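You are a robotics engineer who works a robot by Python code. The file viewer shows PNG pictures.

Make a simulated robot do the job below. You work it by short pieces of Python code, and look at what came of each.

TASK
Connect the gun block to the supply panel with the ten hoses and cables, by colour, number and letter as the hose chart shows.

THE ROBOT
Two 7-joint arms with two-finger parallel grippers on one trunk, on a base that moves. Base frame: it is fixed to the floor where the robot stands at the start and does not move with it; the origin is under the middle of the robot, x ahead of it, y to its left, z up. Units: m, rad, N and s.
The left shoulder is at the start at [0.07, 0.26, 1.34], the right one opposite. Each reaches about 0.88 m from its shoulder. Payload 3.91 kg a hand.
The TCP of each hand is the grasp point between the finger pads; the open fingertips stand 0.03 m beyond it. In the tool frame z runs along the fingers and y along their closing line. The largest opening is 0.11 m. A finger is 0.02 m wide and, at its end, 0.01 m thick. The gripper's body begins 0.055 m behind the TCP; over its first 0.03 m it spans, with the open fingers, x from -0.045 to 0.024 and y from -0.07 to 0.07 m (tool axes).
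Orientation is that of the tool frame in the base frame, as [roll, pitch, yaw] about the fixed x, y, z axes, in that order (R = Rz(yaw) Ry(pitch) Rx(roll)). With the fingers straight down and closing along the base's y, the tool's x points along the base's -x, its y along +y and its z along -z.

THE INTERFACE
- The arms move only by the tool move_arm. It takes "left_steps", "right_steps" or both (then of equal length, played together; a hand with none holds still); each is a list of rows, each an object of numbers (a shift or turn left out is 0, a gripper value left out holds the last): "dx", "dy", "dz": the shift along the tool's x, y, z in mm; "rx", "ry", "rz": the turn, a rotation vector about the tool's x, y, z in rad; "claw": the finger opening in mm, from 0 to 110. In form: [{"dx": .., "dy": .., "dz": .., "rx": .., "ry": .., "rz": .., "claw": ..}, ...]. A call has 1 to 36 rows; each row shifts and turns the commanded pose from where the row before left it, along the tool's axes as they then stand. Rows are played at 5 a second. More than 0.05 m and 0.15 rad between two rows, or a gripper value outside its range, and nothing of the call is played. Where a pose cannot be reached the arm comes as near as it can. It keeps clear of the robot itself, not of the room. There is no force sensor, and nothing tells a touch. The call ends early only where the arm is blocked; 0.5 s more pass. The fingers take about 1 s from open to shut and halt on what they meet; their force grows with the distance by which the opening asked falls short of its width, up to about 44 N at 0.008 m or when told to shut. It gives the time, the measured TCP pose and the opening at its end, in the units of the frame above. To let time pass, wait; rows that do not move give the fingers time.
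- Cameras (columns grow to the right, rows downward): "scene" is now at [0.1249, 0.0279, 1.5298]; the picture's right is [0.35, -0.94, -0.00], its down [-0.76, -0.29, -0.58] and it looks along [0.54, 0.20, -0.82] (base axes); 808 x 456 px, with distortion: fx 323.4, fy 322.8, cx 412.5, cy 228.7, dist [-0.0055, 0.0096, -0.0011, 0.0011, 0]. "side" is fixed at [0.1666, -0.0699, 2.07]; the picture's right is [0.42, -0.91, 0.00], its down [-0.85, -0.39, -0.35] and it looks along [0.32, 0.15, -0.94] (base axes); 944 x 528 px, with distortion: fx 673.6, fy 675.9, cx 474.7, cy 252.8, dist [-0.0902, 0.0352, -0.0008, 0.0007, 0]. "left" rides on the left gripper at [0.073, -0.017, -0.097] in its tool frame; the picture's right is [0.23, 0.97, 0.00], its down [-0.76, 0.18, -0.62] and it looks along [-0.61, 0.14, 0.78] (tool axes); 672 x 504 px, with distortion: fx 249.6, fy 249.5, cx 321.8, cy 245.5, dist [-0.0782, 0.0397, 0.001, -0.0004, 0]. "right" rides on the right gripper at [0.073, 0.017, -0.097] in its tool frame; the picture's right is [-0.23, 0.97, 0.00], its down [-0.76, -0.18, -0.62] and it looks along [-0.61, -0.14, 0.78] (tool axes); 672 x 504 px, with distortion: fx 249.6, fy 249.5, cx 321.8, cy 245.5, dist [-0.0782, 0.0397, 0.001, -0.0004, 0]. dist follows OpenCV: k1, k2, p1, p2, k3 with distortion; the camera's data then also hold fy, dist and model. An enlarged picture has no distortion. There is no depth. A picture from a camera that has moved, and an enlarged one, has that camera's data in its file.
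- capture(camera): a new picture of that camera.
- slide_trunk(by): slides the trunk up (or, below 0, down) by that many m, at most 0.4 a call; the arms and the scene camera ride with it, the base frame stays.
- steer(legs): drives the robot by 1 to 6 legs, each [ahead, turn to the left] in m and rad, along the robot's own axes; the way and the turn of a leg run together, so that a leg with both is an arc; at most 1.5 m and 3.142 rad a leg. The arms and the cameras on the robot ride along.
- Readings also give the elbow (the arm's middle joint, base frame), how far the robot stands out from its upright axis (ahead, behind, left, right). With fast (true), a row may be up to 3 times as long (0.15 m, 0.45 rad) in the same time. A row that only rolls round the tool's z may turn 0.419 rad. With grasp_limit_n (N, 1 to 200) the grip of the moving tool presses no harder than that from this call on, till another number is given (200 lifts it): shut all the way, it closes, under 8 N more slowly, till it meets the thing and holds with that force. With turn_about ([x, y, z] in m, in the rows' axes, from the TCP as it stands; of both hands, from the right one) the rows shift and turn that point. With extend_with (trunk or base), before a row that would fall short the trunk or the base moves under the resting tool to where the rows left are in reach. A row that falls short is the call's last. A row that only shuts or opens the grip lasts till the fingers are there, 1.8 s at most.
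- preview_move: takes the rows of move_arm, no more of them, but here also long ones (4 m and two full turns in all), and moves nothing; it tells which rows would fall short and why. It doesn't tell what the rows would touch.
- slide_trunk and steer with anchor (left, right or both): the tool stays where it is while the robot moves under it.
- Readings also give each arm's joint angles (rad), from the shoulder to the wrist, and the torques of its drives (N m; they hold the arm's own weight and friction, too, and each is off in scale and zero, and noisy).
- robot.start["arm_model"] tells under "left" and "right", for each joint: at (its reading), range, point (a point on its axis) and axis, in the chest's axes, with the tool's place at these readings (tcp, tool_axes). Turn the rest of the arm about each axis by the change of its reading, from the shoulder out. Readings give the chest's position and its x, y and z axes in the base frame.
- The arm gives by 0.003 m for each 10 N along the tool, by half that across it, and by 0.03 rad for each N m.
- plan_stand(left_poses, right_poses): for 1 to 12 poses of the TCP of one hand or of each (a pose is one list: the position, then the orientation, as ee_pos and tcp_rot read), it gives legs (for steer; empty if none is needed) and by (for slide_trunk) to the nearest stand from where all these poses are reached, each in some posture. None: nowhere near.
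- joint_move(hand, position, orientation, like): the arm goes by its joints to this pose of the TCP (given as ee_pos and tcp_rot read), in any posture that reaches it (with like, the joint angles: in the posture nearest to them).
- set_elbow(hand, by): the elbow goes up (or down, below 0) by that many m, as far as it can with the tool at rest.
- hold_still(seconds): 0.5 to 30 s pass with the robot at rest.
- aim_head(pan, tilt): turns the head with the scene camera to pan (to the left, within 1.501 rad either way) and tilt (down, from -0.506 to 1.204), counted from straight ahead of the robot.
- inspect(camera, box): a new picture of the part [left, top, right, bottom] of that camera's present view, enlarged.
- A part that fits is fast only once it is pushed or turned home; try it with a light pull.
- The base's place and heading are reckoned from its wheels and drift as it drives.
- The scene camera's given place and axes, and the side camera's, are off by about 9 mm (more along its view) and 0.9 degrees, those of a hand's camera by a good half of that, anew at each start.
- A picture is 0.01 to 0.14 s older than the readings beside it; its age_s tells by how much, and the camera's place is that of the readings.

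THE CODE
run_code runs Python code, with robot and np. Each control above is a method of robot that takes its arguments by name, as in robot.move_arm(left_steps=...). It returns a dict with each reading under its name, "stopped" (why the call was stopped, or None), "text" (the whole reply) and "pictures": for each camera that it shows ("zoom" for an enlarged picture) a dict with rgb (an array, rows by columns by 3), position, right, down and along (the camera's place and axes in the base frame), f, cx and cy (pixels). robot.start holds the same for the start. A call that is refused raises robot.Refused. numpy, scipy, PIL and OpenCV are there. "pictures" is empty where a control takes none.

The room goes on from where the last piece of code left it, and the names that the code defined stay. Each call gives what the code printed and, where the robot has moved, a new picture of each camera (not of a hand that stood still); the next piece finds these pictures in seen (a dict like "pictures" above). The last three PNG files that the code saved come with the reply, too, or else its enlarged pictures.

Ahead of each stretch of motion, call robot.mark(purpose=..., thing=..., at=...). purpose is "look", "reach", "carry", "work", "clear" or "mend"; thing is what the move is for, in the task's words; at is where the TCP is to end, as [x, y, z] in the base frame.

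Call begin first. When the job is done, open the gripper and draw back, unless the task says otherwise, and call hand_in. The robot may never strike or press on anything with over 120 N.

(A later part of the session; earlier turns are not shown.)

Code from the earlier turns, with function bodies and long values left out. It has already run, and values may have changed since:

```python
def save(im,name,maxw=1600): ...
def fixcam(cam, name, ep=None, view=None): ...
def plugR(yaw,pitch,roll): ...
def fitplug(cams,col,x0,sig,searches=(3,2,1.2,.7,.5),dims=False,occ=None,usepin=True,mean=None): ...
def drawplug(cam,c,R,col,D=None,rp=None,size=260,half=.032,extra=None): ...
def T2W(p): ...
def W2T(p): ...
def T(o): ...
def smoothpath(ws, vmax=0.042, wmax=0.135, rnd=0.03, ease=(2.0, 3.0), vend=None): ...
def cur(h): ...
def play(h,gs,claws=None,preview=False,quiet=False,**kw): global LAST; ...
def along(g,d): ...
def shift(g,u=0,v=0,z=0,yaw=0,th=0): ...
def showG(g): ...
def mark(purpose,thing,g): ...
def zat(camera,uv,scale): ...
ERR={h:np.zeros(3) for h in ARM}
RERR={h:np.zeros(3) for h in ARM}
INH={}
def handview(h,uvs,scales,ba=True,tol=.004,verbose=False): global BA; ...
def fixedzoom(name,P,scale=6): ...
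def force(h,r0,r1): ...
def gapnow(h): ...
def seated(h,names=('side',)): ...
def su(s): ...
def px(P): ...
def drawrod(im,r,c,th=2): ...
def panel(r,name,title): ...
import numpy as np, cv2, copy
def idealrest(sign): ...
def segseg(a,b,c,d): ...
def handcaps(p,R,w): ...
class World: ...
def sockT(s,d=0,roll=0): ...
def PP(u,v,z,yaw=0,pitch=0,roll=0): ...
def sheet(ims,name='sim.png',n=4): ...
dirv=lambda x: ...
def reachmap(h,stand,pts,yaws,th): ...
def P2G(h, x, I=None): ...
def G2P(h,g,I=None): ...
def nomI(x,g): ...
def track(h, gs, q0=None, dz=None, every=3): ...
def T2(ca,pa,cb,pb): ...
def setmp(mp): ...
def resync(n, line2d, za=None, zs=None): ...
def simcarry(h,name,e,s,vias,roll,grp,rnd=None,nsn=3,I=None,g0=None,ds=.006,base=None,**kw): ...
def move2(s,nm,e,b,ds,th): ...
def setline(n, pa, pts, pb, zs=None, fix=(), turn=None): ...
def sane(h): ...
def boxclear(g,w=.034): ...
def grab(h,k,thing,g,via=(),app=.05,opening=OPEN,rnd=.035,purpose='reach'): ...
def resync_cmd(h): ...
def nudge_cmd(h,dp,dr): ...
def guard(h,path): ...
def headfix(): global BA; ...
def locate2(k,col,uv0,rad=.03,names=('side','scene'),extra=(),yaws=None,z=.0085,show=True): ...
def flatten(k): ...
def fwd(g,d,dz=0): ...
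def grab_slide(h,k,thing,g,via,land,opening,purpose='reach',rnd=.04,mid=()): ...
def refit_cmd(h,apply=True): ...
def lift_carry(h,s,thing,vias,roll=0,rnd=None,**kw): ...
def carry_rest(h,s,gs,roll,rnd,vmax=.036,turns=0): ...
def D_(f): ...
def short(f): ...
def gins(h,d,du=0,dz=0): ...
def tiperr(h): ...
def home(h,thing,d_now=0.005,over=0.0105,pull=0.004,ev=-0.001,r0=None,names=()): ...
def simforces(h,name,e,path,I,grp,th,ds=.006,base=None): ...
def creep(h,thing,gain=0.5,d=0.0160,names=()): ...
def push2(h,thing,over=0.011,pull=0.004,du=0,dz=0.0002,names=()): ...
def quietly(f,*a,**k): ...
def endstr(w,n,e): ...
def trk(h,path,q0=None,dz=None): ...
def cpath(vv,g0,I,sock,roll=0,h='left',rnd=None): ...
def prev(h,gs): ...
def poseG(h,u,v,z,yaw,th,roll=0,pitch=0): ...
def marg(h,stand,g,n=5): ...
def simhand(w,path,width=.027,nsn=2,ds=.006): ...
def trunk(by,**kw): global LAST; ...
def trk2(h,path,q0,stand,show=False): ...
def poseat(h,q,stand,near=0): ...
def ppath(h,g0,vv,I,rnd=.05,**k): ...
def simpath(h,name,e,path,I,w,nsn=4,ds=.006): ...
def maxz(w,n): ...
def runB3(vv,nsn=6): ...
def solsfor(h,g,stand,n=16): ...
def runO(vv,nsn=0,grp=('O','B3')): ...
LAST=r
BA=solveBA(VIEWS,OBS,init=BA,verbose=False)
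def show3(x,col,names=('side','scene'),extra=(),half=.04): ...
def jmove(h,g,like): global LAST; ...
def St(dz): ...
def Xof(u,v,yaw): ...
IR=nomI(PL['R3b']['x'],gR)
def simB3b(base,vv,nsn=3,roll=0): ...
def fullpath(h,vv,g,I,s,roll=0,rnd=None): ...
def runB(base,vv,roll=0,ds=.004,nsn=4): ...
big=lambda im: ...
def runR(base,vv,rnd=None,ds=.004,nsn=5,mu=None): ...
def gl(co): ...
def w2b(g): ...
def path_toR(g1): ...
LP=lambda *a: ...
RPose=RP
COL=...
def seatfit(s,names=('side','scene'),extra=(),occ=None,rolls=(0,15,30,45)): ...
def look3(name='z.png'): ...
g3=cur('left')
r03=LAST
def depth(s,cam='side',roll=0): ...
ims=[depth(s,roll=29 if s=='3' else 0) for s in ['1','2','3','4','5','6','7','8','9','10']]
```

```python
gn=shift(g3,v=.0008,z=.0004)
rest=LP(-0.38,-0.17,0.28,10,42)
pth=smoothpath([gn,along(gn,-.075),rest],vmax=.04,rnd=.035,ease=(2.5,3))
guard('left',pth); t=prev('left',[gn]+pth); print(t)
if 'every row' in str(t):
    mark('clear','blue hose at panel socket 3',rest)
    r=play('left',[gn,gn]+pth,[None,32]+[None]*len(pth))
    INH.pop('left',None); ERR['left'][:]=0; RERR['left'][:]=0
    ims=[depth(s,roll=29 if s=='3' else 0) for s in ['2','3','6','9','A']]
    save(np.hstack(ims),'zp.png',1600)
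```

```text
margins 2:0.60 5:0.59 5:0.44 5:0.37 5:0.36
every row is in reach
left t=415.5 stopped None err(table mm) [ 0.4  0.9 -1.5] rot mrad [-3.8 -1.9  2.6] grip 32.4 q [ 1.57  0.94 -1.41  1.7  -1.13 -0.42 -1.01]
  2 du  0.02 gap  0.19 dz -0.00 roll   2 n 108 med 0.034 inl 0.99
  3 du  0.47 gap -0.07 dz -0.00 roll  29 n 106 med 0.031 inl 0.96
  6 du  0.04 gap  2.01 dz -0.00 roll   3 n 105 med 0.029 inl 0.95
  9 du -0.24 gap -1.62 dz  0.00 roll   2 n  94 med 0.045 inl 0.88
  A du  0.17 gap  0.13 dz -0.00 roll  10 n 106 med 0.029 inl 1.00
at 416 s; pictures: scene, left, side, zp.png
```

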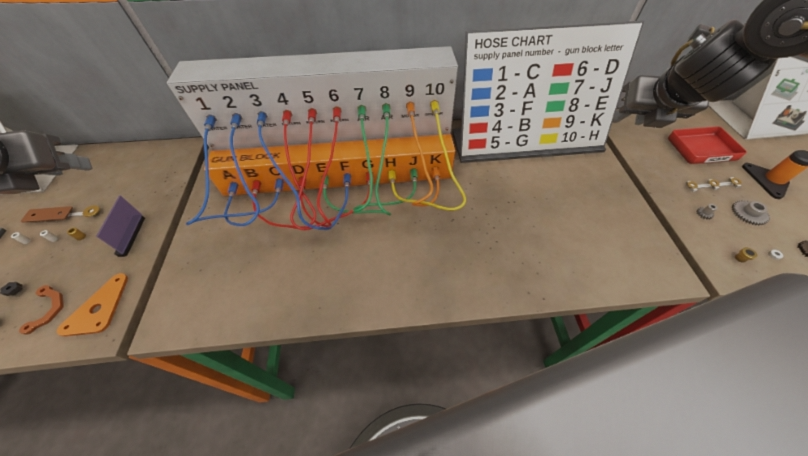

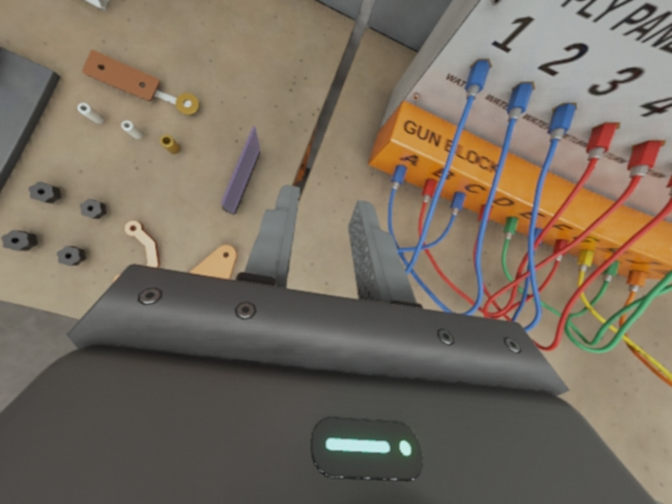

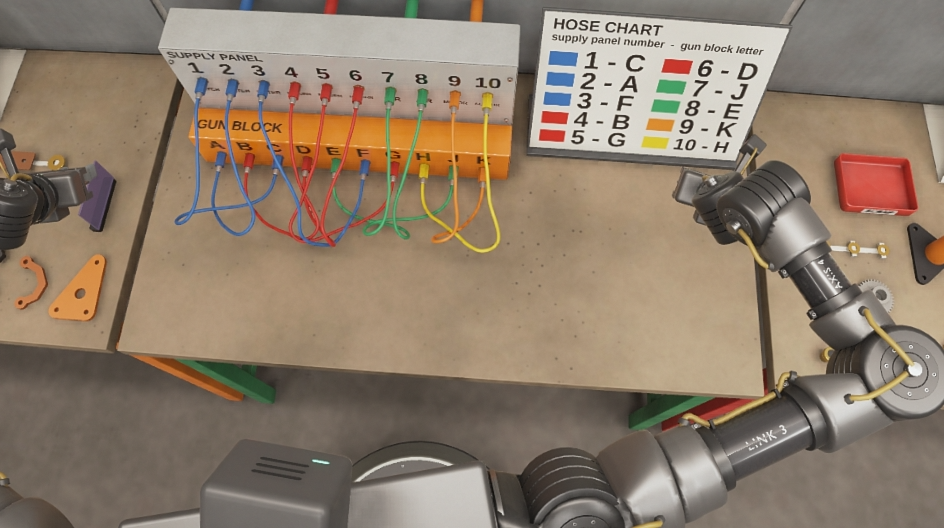

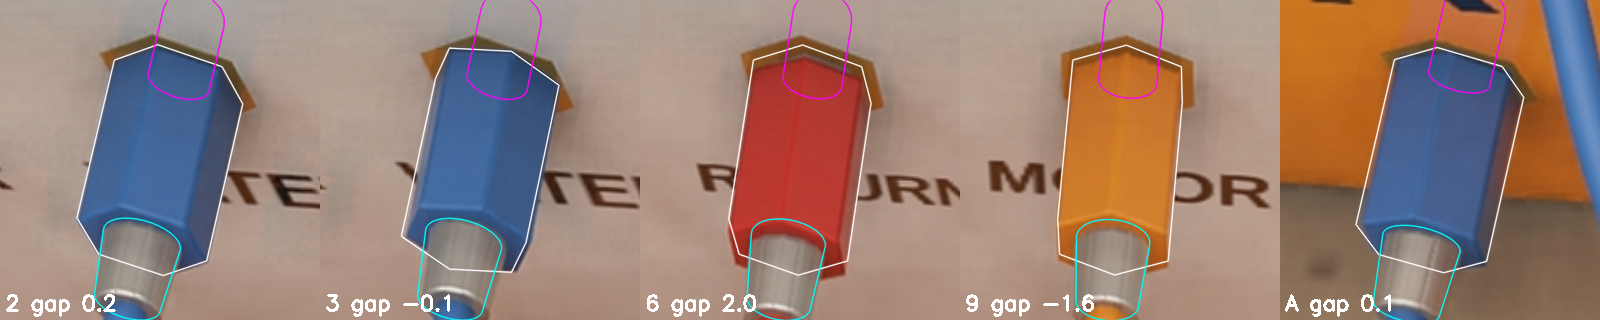

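```python
def seatG(s,d): return shift(P2G('right',sockT(s,d),IR),z=-.0015)
g6t=seatG('6',.002); print(showG(g6t))
ERR['right'][:]=0; RERR['right'][:]=0
pth=smoothpath([cur('right'),RPose(0.38,-0.06,0.28,0,40),RPose(0.12,-0.055,0.285,0,44),along(g6t,-.07),along(g6t,-.04)],rnd=[.07,.04,.015],ease=(2,3.5))
guard('right',pth); t=prev('right',pth+[g6t]); print(t)
if 'every row' in str(t):
    mark('mend','red hose at panel socket 6, press home again',g6t)
    r=play('right',pth)
    refit_cmd('right')
    cams,pt,Rt_=handview('right',[(318,180),(290,110),(420,160),(220,190)],[4.5,3,3,3])
    c=T2W(sockT('6',.002)[:3])
    xx,inf=fitplug([cams[0]],'red',np.r_[c,BA['g'][2],0,0.05],(.003,.003,.0005,.01,.01,.1),usepin=False)
    print(((W2T(xx[:3])-W2T(c))*1000).round(2),inf['n'],inf['med'],inf['inl'])
    c_,R_=inf['un'][:2]; save(drawplug(cams[0],c_,R_,'red',size=400,half=.03),'fit.png')
```

```text
(array([ 29. ,  35. , 210.3]), array([ 0., 44.,  0.]))
  margins 5:0.24 5:0.26 5:0.27 5:0.23 5:0.22 5:0.33 2:0.30 2:0.31
every row is in reach
right t=420.0 stopped None err(table mm) [ 0.8 -1.7  0.1] rot mrad [2.1 1.9 3.9] grip 32.1 q [ 1.73 -0.11 -2.13  0.97 -1.01 -0.3  -0.19]
  cmd offset 13 [ 0.5  0.5 -0.3] [0.3 0.3 0.9]
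  view R138 [] 0 marks
  true-cmd [ 0.4 -1.8  0.6] [0.8 1.1 3.3]
[ 0.33  0.18 -0.34] 108 0.02099730949680595 0.9814814814814815
at 420 s; pictures: scene, right, side, fit.png
```

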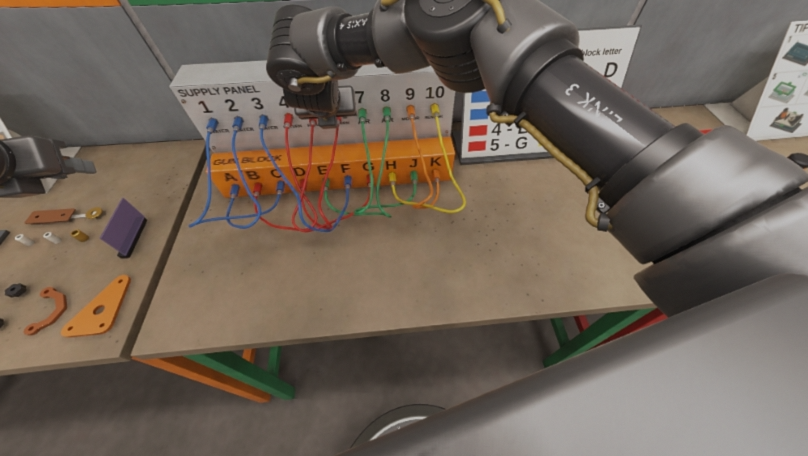

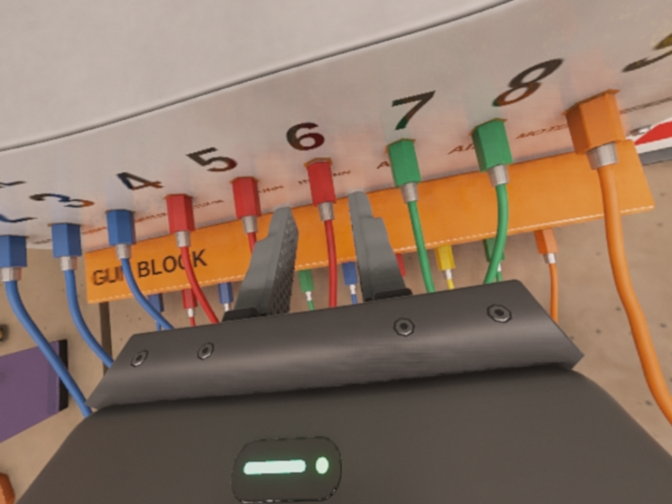

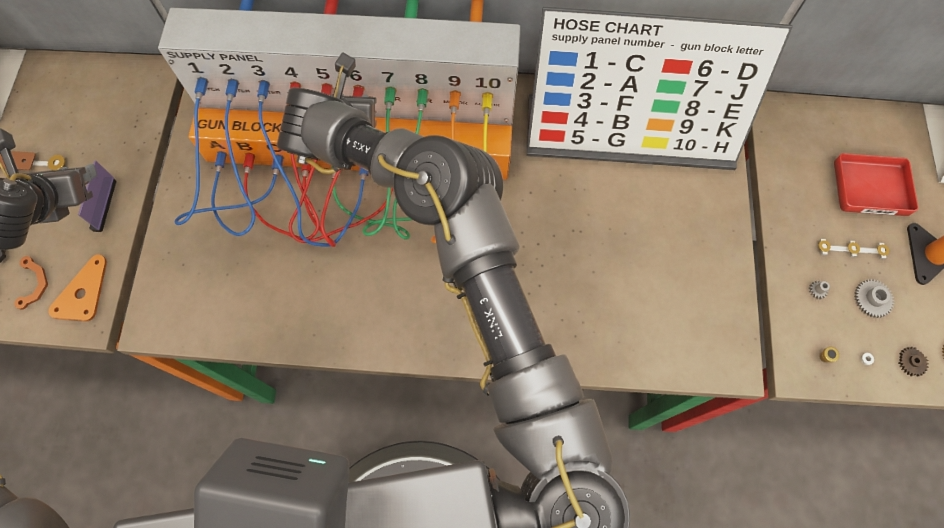

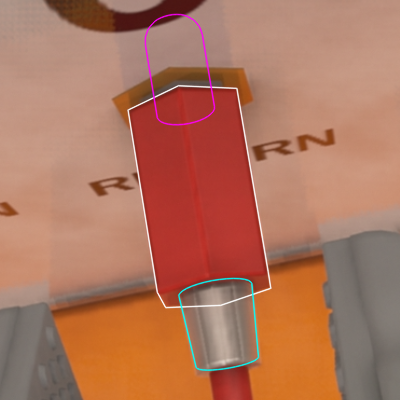

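```python
def repress(s,g,gap,thing):
    mark('mend',thing,g)
    r=play('right',[along(g,-d) for d in (.027,.014,.005,0)]+[g],[None]*4+[0],quiet=True)
    r0=r; print('grip %.1f'%(r['right_grip_width']*1000))
    if not .012<r['right_grip_width']<.02: return None
    mark('work',thing,shift(g,v=gap))
    r=play('right',[shift(g,v=gap+d) for d in (.003,.008,.0125)],quiet=True)
    print('pressed',force('right',r0,LAST)); im1=depth(s)
    z1=robot.inspect(camera='right',box=[280,150,360,230])['pictures']['zoom']['rgb']
    r=play('right',[shift(g,v=gap+d) for d in (.006,.001,-.0022)],quiet=True)
    print('pulled',force('right',r0,LAST))
    z2=robot.inspect(camera='right',box=[280,150,360,230])['pictures']['zoom']['rgb']
    save(np.hstack([z1,z2]),'z.png')
    return r0
g6c=g6t.copy(); g6c[:3]-=.4*ERR['right']; g6c=shift(g6c,u=.0002)
r06=repress('6',g6c,.002,'red hose at panel socket 6, press home again')
```

```text
grip 17.2
pressed [-3.7 24.3  0.7]
  6 du -0.20 gap -1.59 dz  0.00 roll   4 n  29 med 0.058 inl 0.69
pulled [ 1.9 -1.5  1.5]
at 424 s; pictures: scene, right, side, z.png
```

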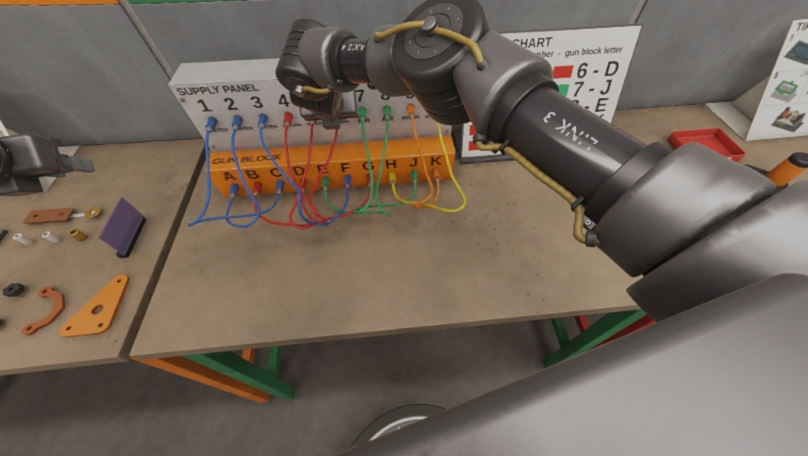

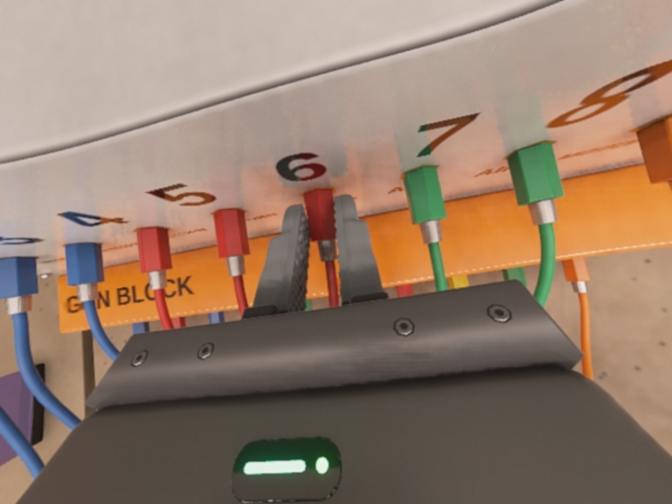

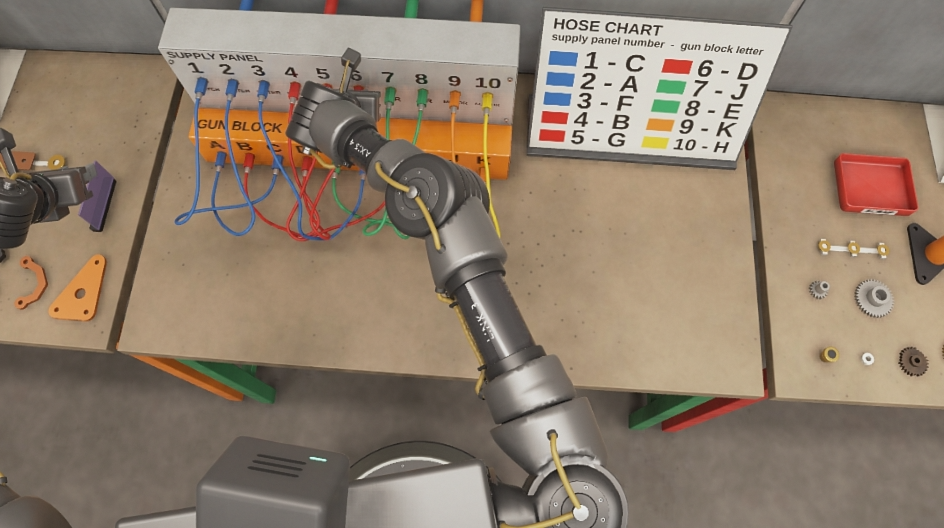

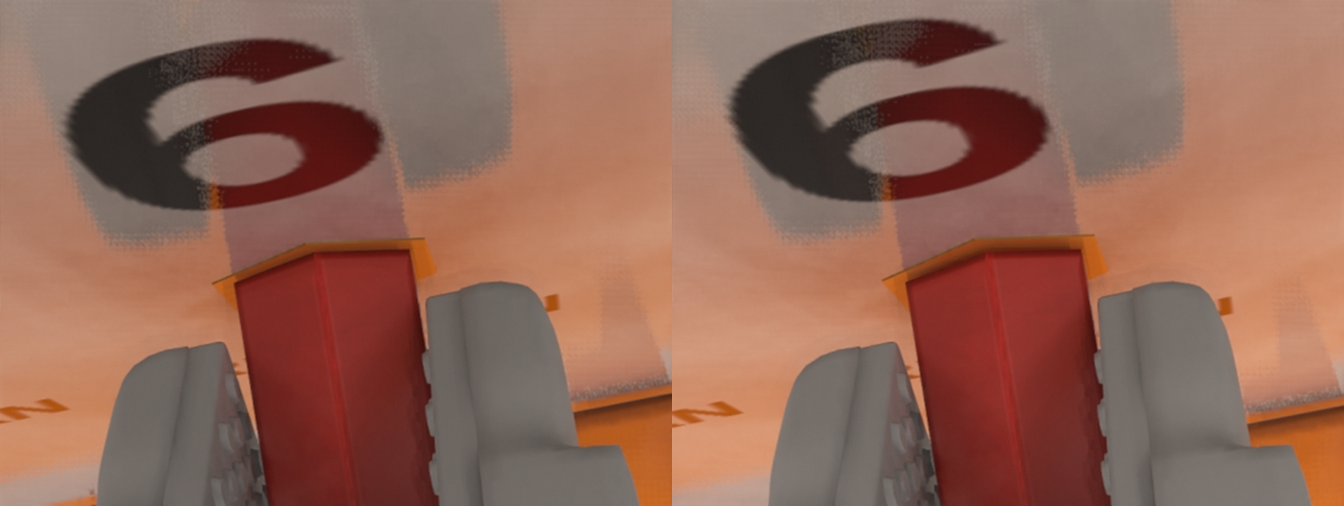

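```python
gn=shift(g6c,v=.0018)
g9t=seatG('9',.001)
mark('clear','red hose at panel socket 6',along(gn,-.05))
pth=smoothpath([gn,along(gn,-.07),along(g9t,-.07),along(g9t,-.04)],vmax=.036,rnd=[.022,.02],ease=(2.5,3))
guard('right',pth); t=prev('right',[gn]+pth+[g9t]); print(t)
for g in pth: print(showG(g)[0],end=' ')
if 'every row' in str(t):
    r=play('right',[gn,gn]+pth[:3],[None,32,None,None,None],quiet=True)
    mark('mend','orange cable at panel socket 9, press home again',g9t)
    r=play('right',pth[3:])
    refit_cmd('right')
    cams,pt,Rt_=handview('right',[(318,180),(290,110),(420,160),(220,190)],[4.5,3,3,3])
    c=T2W(sockT('9',.001)[:3])
    xx,inf=fitplug([cams[0]],'orange',np.r_[c,BA['g'][2],0,0.05],(.002,.002,.0005,.01,.01,.1),usepin=False)
    print(((W2T(xx[:3])-W2T(c))*1000).round(2),inf['n'],inf['med'],inf['inl'])
    c_,R_=inf['un'][:2]; im=drawplug(cams[0],c_,R_,'orange',size=400,half=.025)
    zs=[im]
    for uv in [(405,165),(247,197),(180,212),(120,228)]:
        im=zat('right',uv,6)['rgb']; H_,W_=im.shape[:2]; zs.append(im[H_//2-200:H_//2+200,W_//2-150:W_//2+150])
    save(np.hstack(zs),'fit.png',1600)
    depth('6')
```

```text
margins 2:0.27 5:0.31 5:0.34 5:0.43 5:0.42
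every row is in reach
[ 29.   32.6 215.2] [ 29.   17.9 230.4] [ 33.2  -6.1 255.2] [ 66.3 -11.4 260.5] [101.6 -11.7 260.6] [137.  -12.1 260.6] [172.3 -12.4 260.7] [199.6  -7.7 255.6] [203.    4.1 243.4] [203.    8.2 239.1] right t=428.5 stopped None err(table mm) [-0.3  1.1 -0.9] rot mrad [5.1 0.3 4.4] grip 32.1 q [ 1.78  0.38 -2.08  1.49 -0.98 -0.52 -0.25]
  cmd offset 15 [ 0.   0.1 -0. ] [0.6 0.2 0.5]
  view R139 [] 1 marks
  true-cmd [-0.1  0.4 -0.7] [ 2.4 -0.8  4.3]
[-0.45  2.2  -0.3 ] 105 0.015756768664598006 0.8571428571428571
  6 du  0.03 gap  0.59 dz  0.00 roll   4 n 104 med 0.027 inl 0.93
at 429 s; pictures: scene, right, side, fit.png
```

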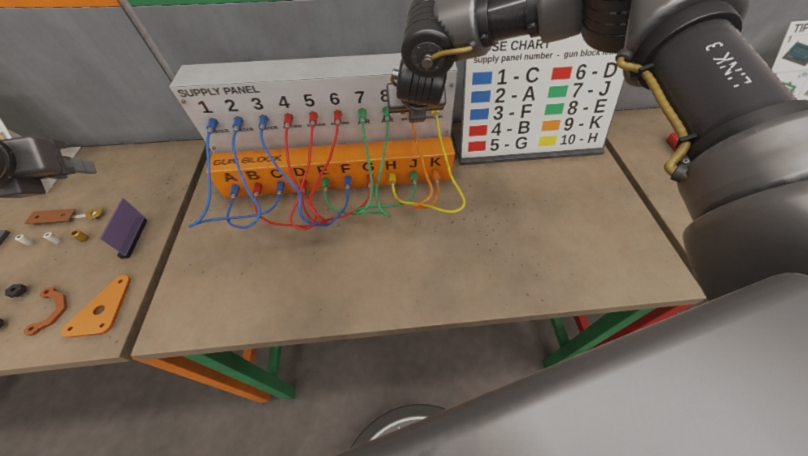

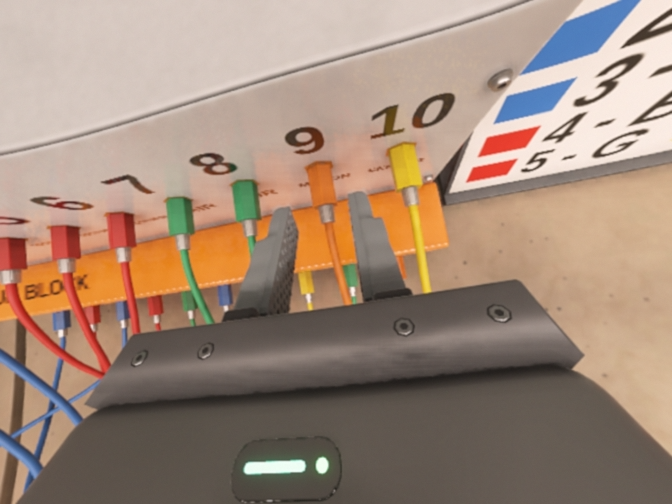

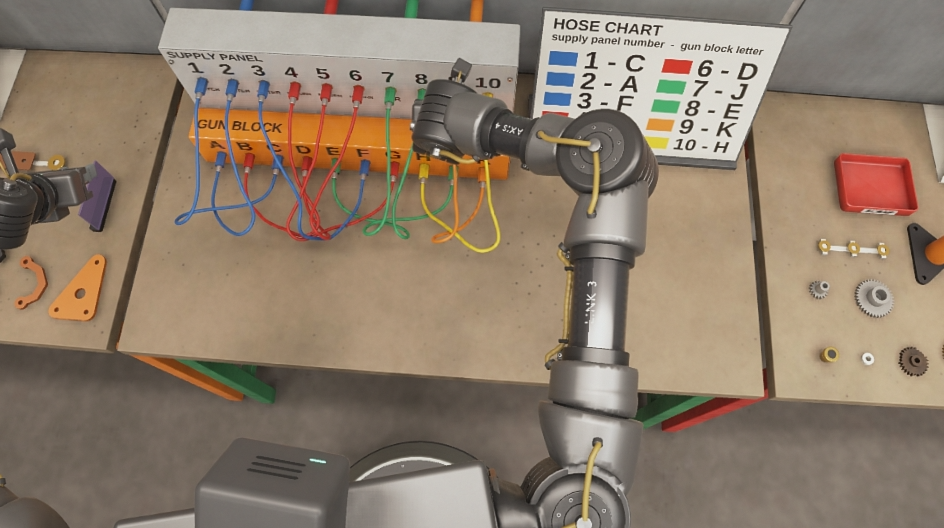

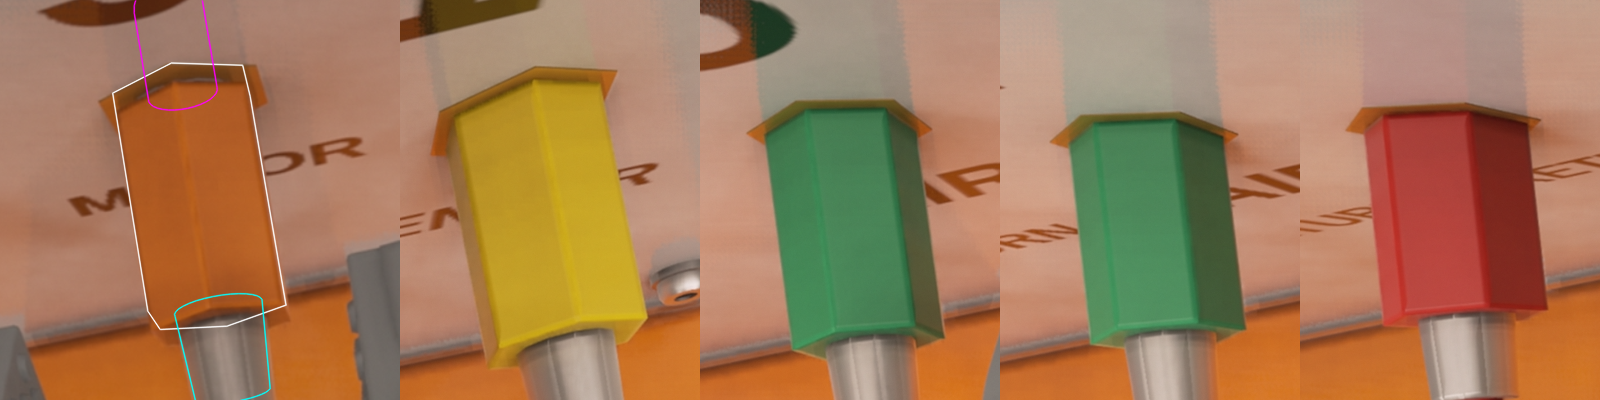

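```python
g9c=g9t.copy(); g9c[:3]-=.4*ERR['right']; g9c=shift(g9c,u=-.0003)
r09=repress('9',g9c,.001,'orange cable at panel socket 9, press home again')
```

```text
grip 17.6
pressed [-2.1 24.7  2.3]
  9 du  0.08 gap  0.20 dz -0.00 roll   0 n   5 med 0.379 inl 0.40
pulled [ 2.6 -4.   2.7]
at 433 s; pictures: scene, right, side, z.png
```

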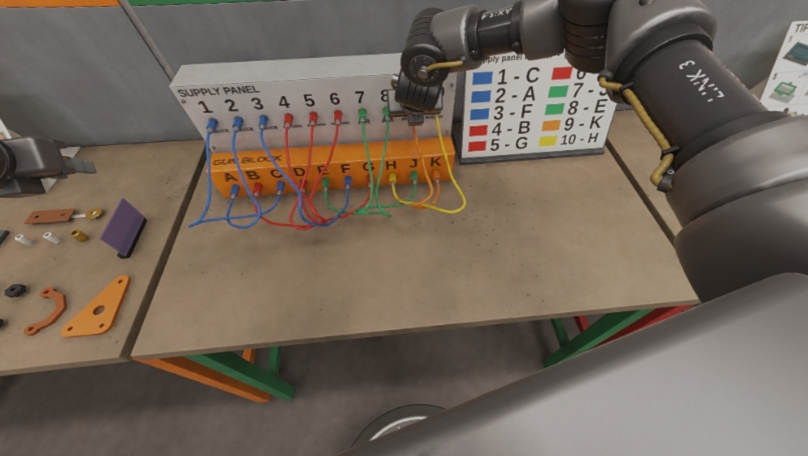

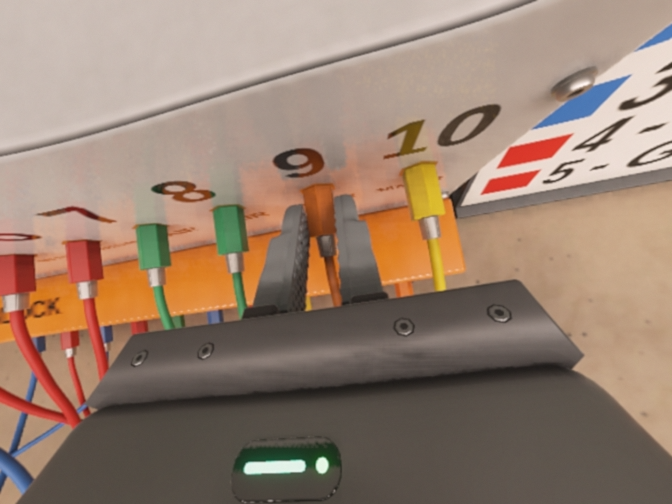

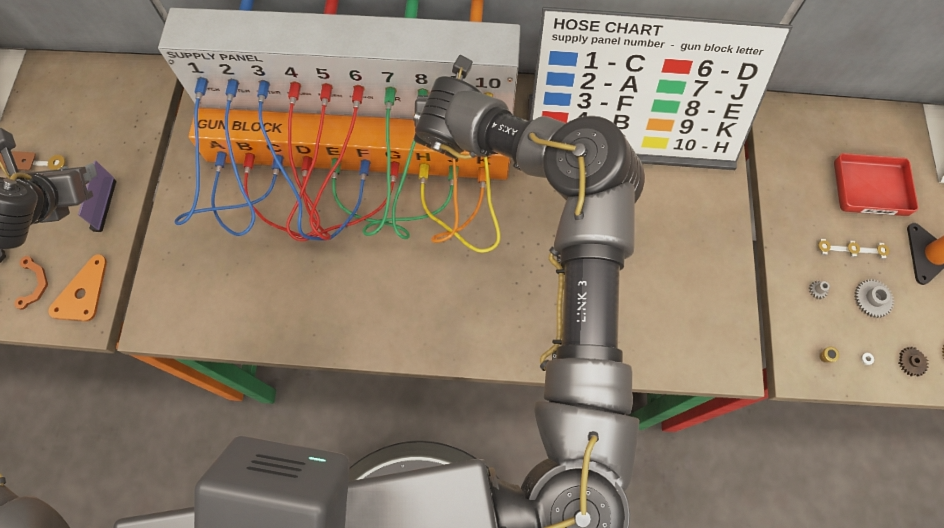

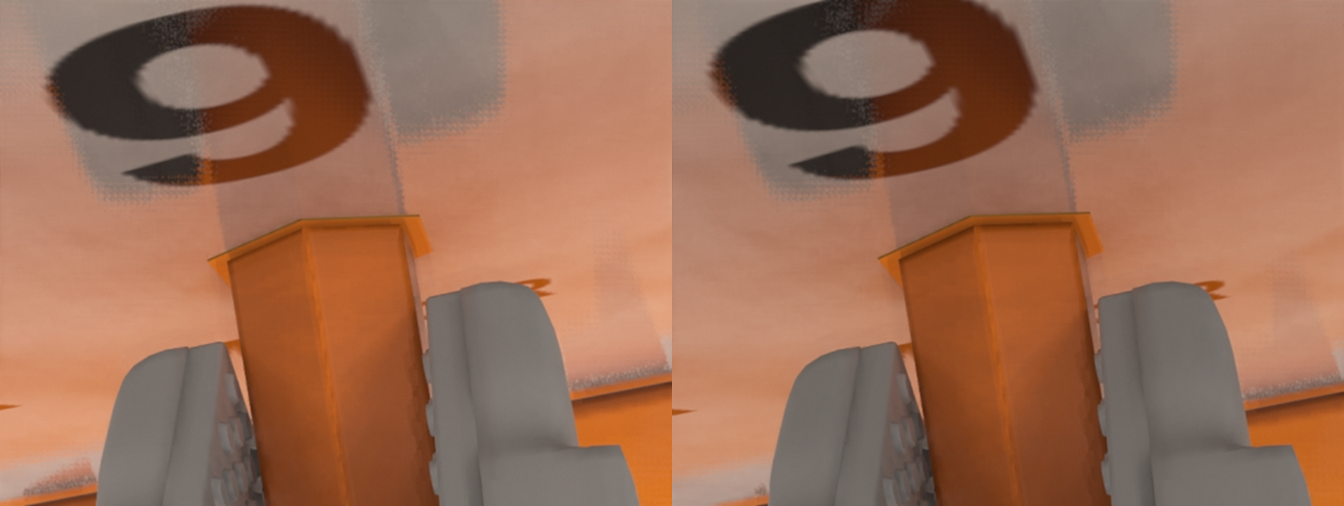

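```python
zs=[]
for uv in [(422,175),(230,215),(152,232),(85,250)]:
    im=zat('right',uv,6)['rgb']; H_,W_=im.shape[:2]; zs.append(im[H_//2-160:H_//2+200,W_//2-200:W_//2+200])
save(np.hstack(zs),'z.png',1600)
```

```text
at 433 s; pictures: z.png
```

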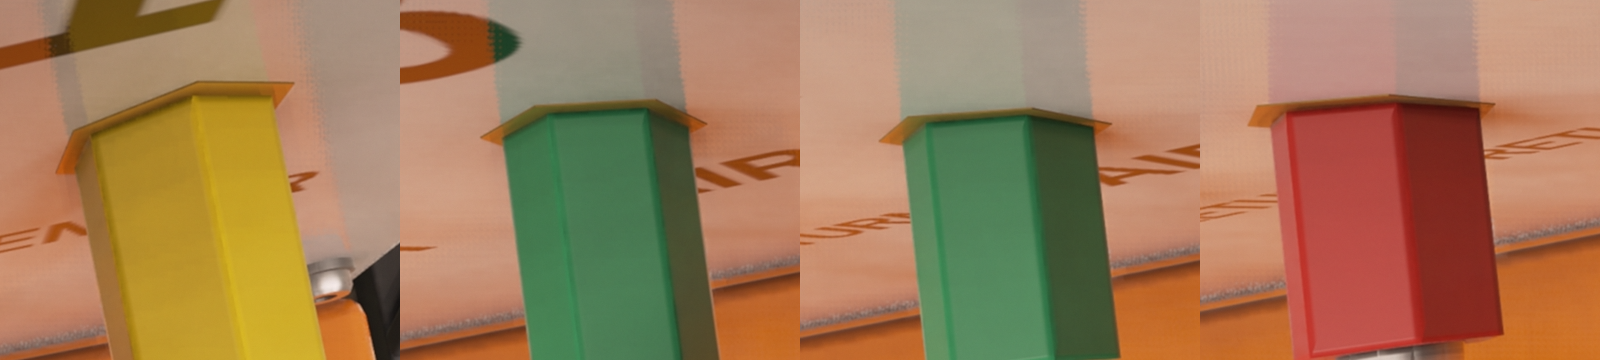

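```python
gn=shift(g9c,v=.0009)
rest=RPose(0.55,-0.11,0.26,-10,37)
pth=smoothpath([gn,along(gn,-.08),RPose(0.38,-0.06,0.28,0,40),rest],vmax=.042,rnd=[.03,.07],ease=(2.5,3))
guard('right',pth); t=prev('right',[gn]+pth); print(t)
if 'every row' in str(t):
    mark('clear','orange cable at panel socket 9',rest)
    r=play('right',[gn,gn]+pth,[None,32]+[None]*len(pth))
    ims=[depth(s) for s in 'ABCDEFGHJK']
    save(np.vstack([np.hstack(ims[:5]),np.hstack(ims[5:])]),'zb.png',1600)
    ims=[depth(s,roll=29 if s=='3' else 0) for s in ['1','2','3','4','5','6','7','8','9','10']]
    save(np.vstack([np.hstack(ims[:5]),np.hstack(ims[5:])]),'zp.png',1600)
    save(robot.inspect(camera='side',box=[150,20,540,270])['pictures']['zoom']['rgb'],'all.png',1600)
```

```text
margins 3:0.52 5:0.32 5:0.30 5:0.27 5:0.24 5:0.23
every row is in reach
right t=436.9 stopped None err(table mm) [-1.3 -0.  -0.2] rot mrad [-6.5 -3.4 -1.8] grip 32.6 q [ 2.15  1.32 -2.14  2.06 -1.21 -0.46 -0.5 ]
  A du  0.17 gap  0.12 dz -0.00 roll  10 n 104 med 0.029 inl 0.99
  B du  0.16 gap -0.01 dz -0.00 roll   1 n 112 med 0.044 inl 0.99
  C du -0.11 gap -0.13 dz -0.00 roll  -6 n  97 med 0.033 inl 0.85
  D du  0.87 gap -0.37 dz -0.00 roll   9 n 101 med 0.192 inl 0.59
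  E du  0.22 gap  0.22 dz -0.00 roll  12 n  94 med 0.056 inl 0.85
  F du -0.35 gap -0.31 dz -0.00 roll   2 n  87 med 0.045 inl 0.74
  G du  0.32 gap -0.09 dz -0.00 roll   6 n  82 med 0.113 inl 0.63
  H du  0.34 gap -0.13 dz  0.00 roll   2 n 106 med 0.132 inl 0.74
  J du -0.48 gap -0.92 dz  0.00 roll   1 n 102 med 0.040 inl 0.86
  K du -1.17 gap -0.98 dz -0.00 roll   1 n  83 med 0.064 inl 0.66
  1 du -0.01 gap -0.06 dz -0.00 roll   1 n 111 med 0.046 inl 1.00
  2 du  0.02 gap  0.19 dz -0.00 roll   2 n 108 med 0.031 inl 1.00
  3 du  0.48 gap -0.06 dz -0.00 roll  29 n 106 med 0.034 inl 1.00
  4 du  0.12 gap  0.36 dz -0.00 roll   1 n 107 med 0.028 inl 0.93
  5 du  0.28 gap  0.03 dz -0.00 roll   0 n 108 med 0.024 inl 0.95
  6 du  0.03 gap  0.58 dz  0.00 roll   3 n 105 med 0.030 inl 0.95
  7 du  0.04 gap  0.21 dz  0.00 roll  -1 n  94 med 0.042 inl 0.99
  8 du -0.06 gap  0.15 dz  0.00 roll   0 n 106 med 0.032 inl 0.79
  9 du -0.27 gap -1.60 dz  0.00 roll   2 n  91 med 0.045 inl 0.90
 10 du  0.03 gap  0.54 dz -0.00 roll  -0 n 107 med 0.023 inl 1.00
at 437 s; pictures: scene, right, side, zb.png, zp.png, all.png
```

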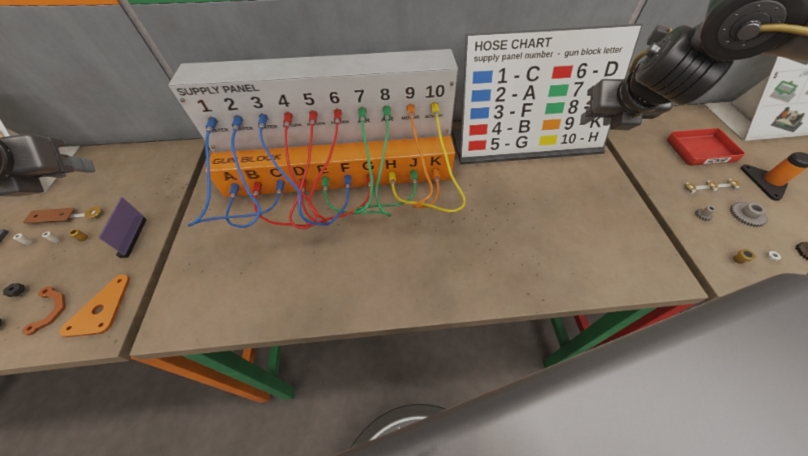

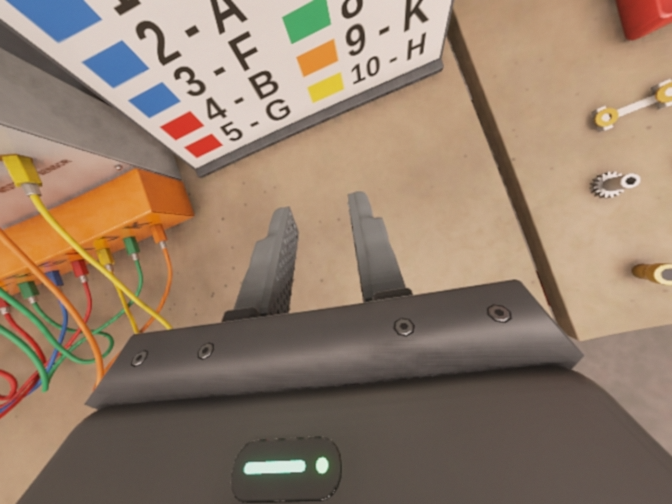

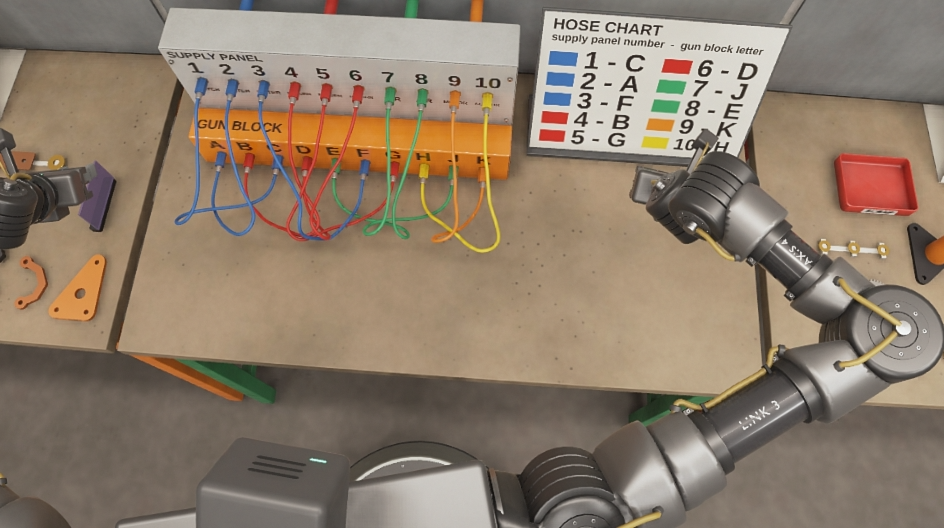

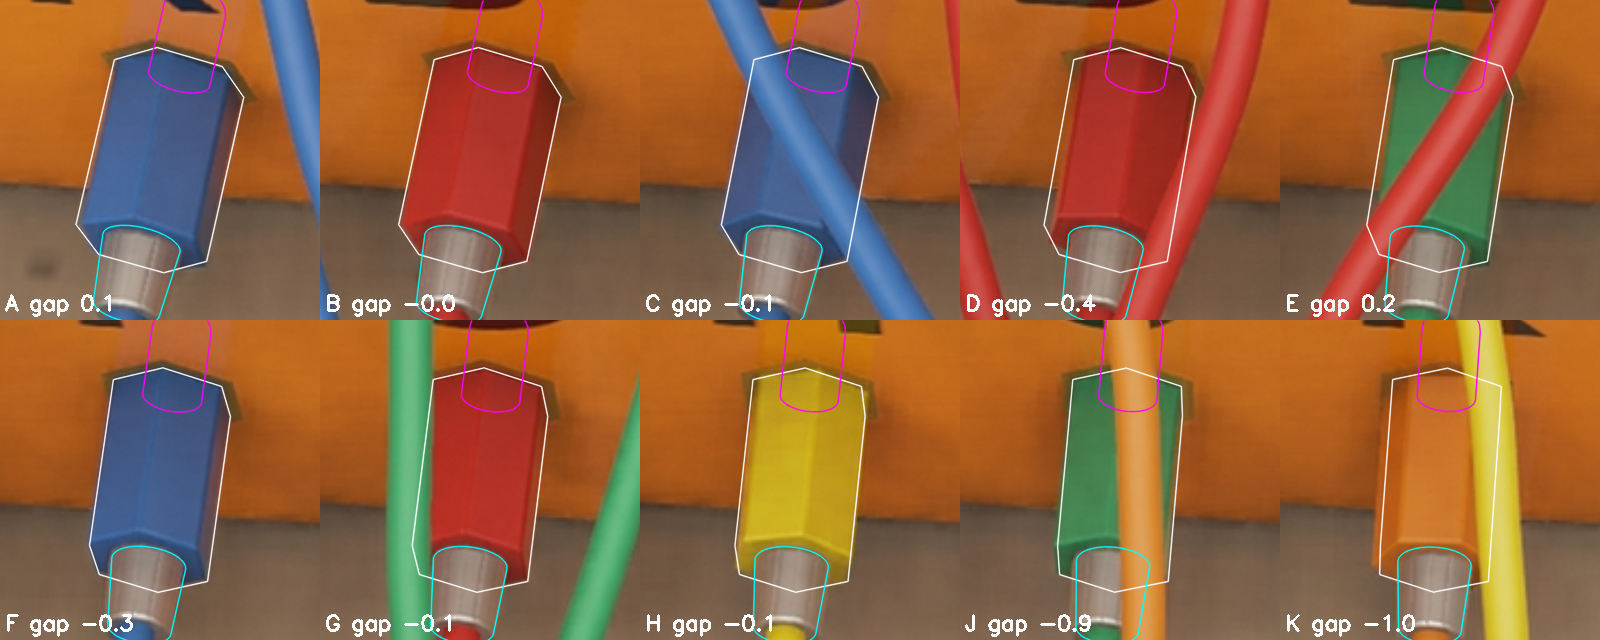

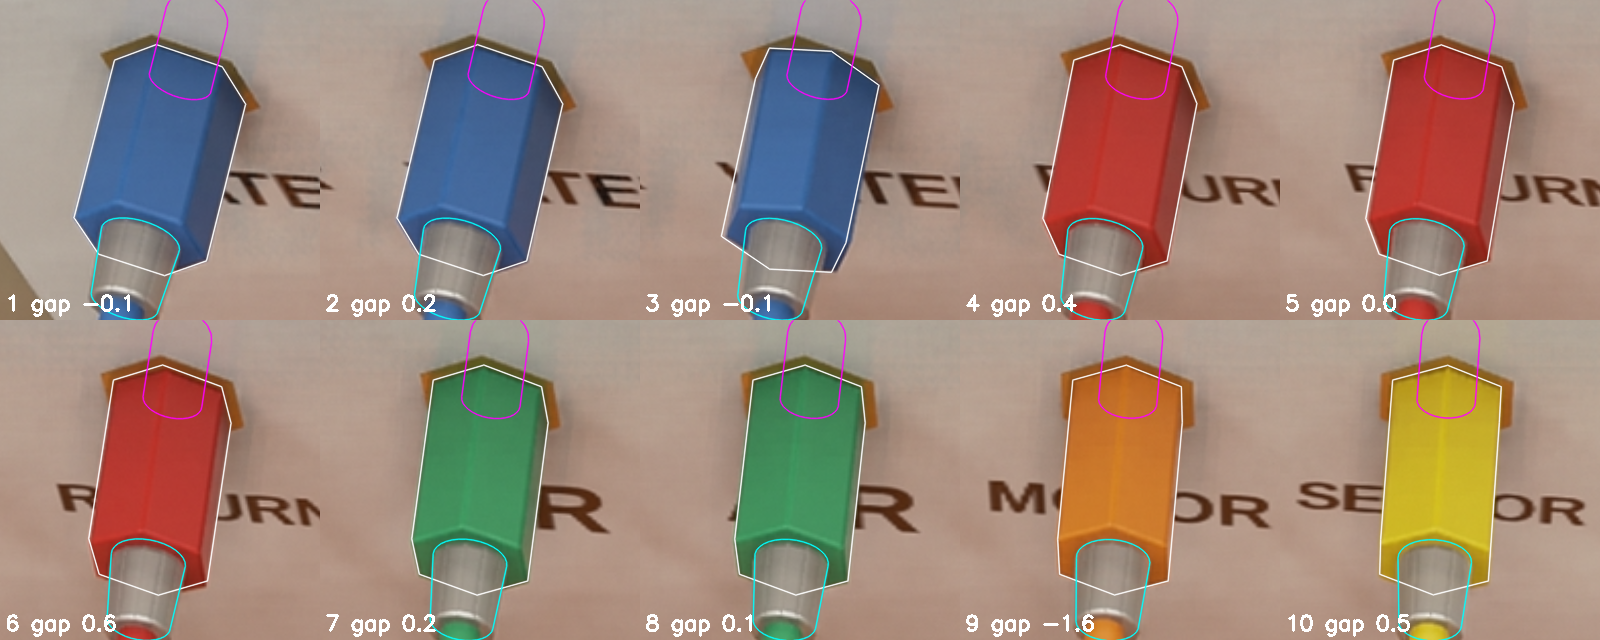

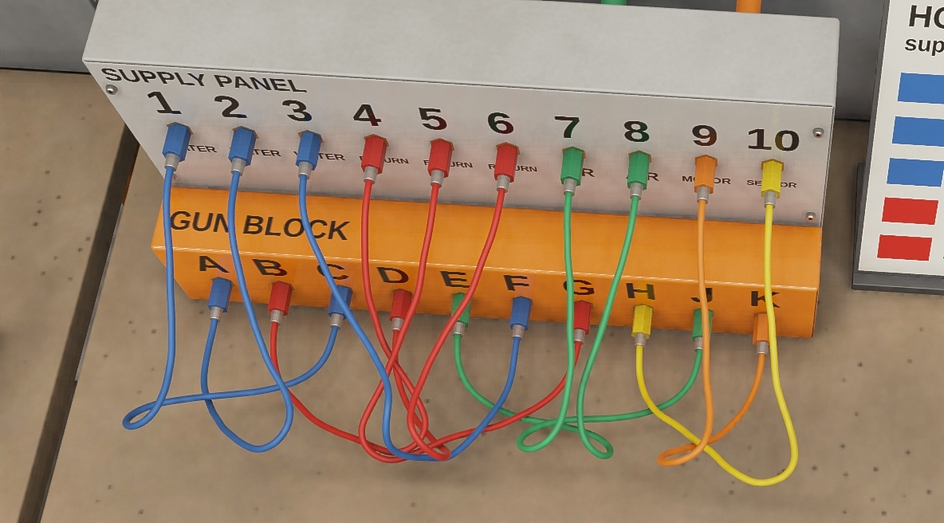

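Request:
hand_in()

```text
Handed in.
```

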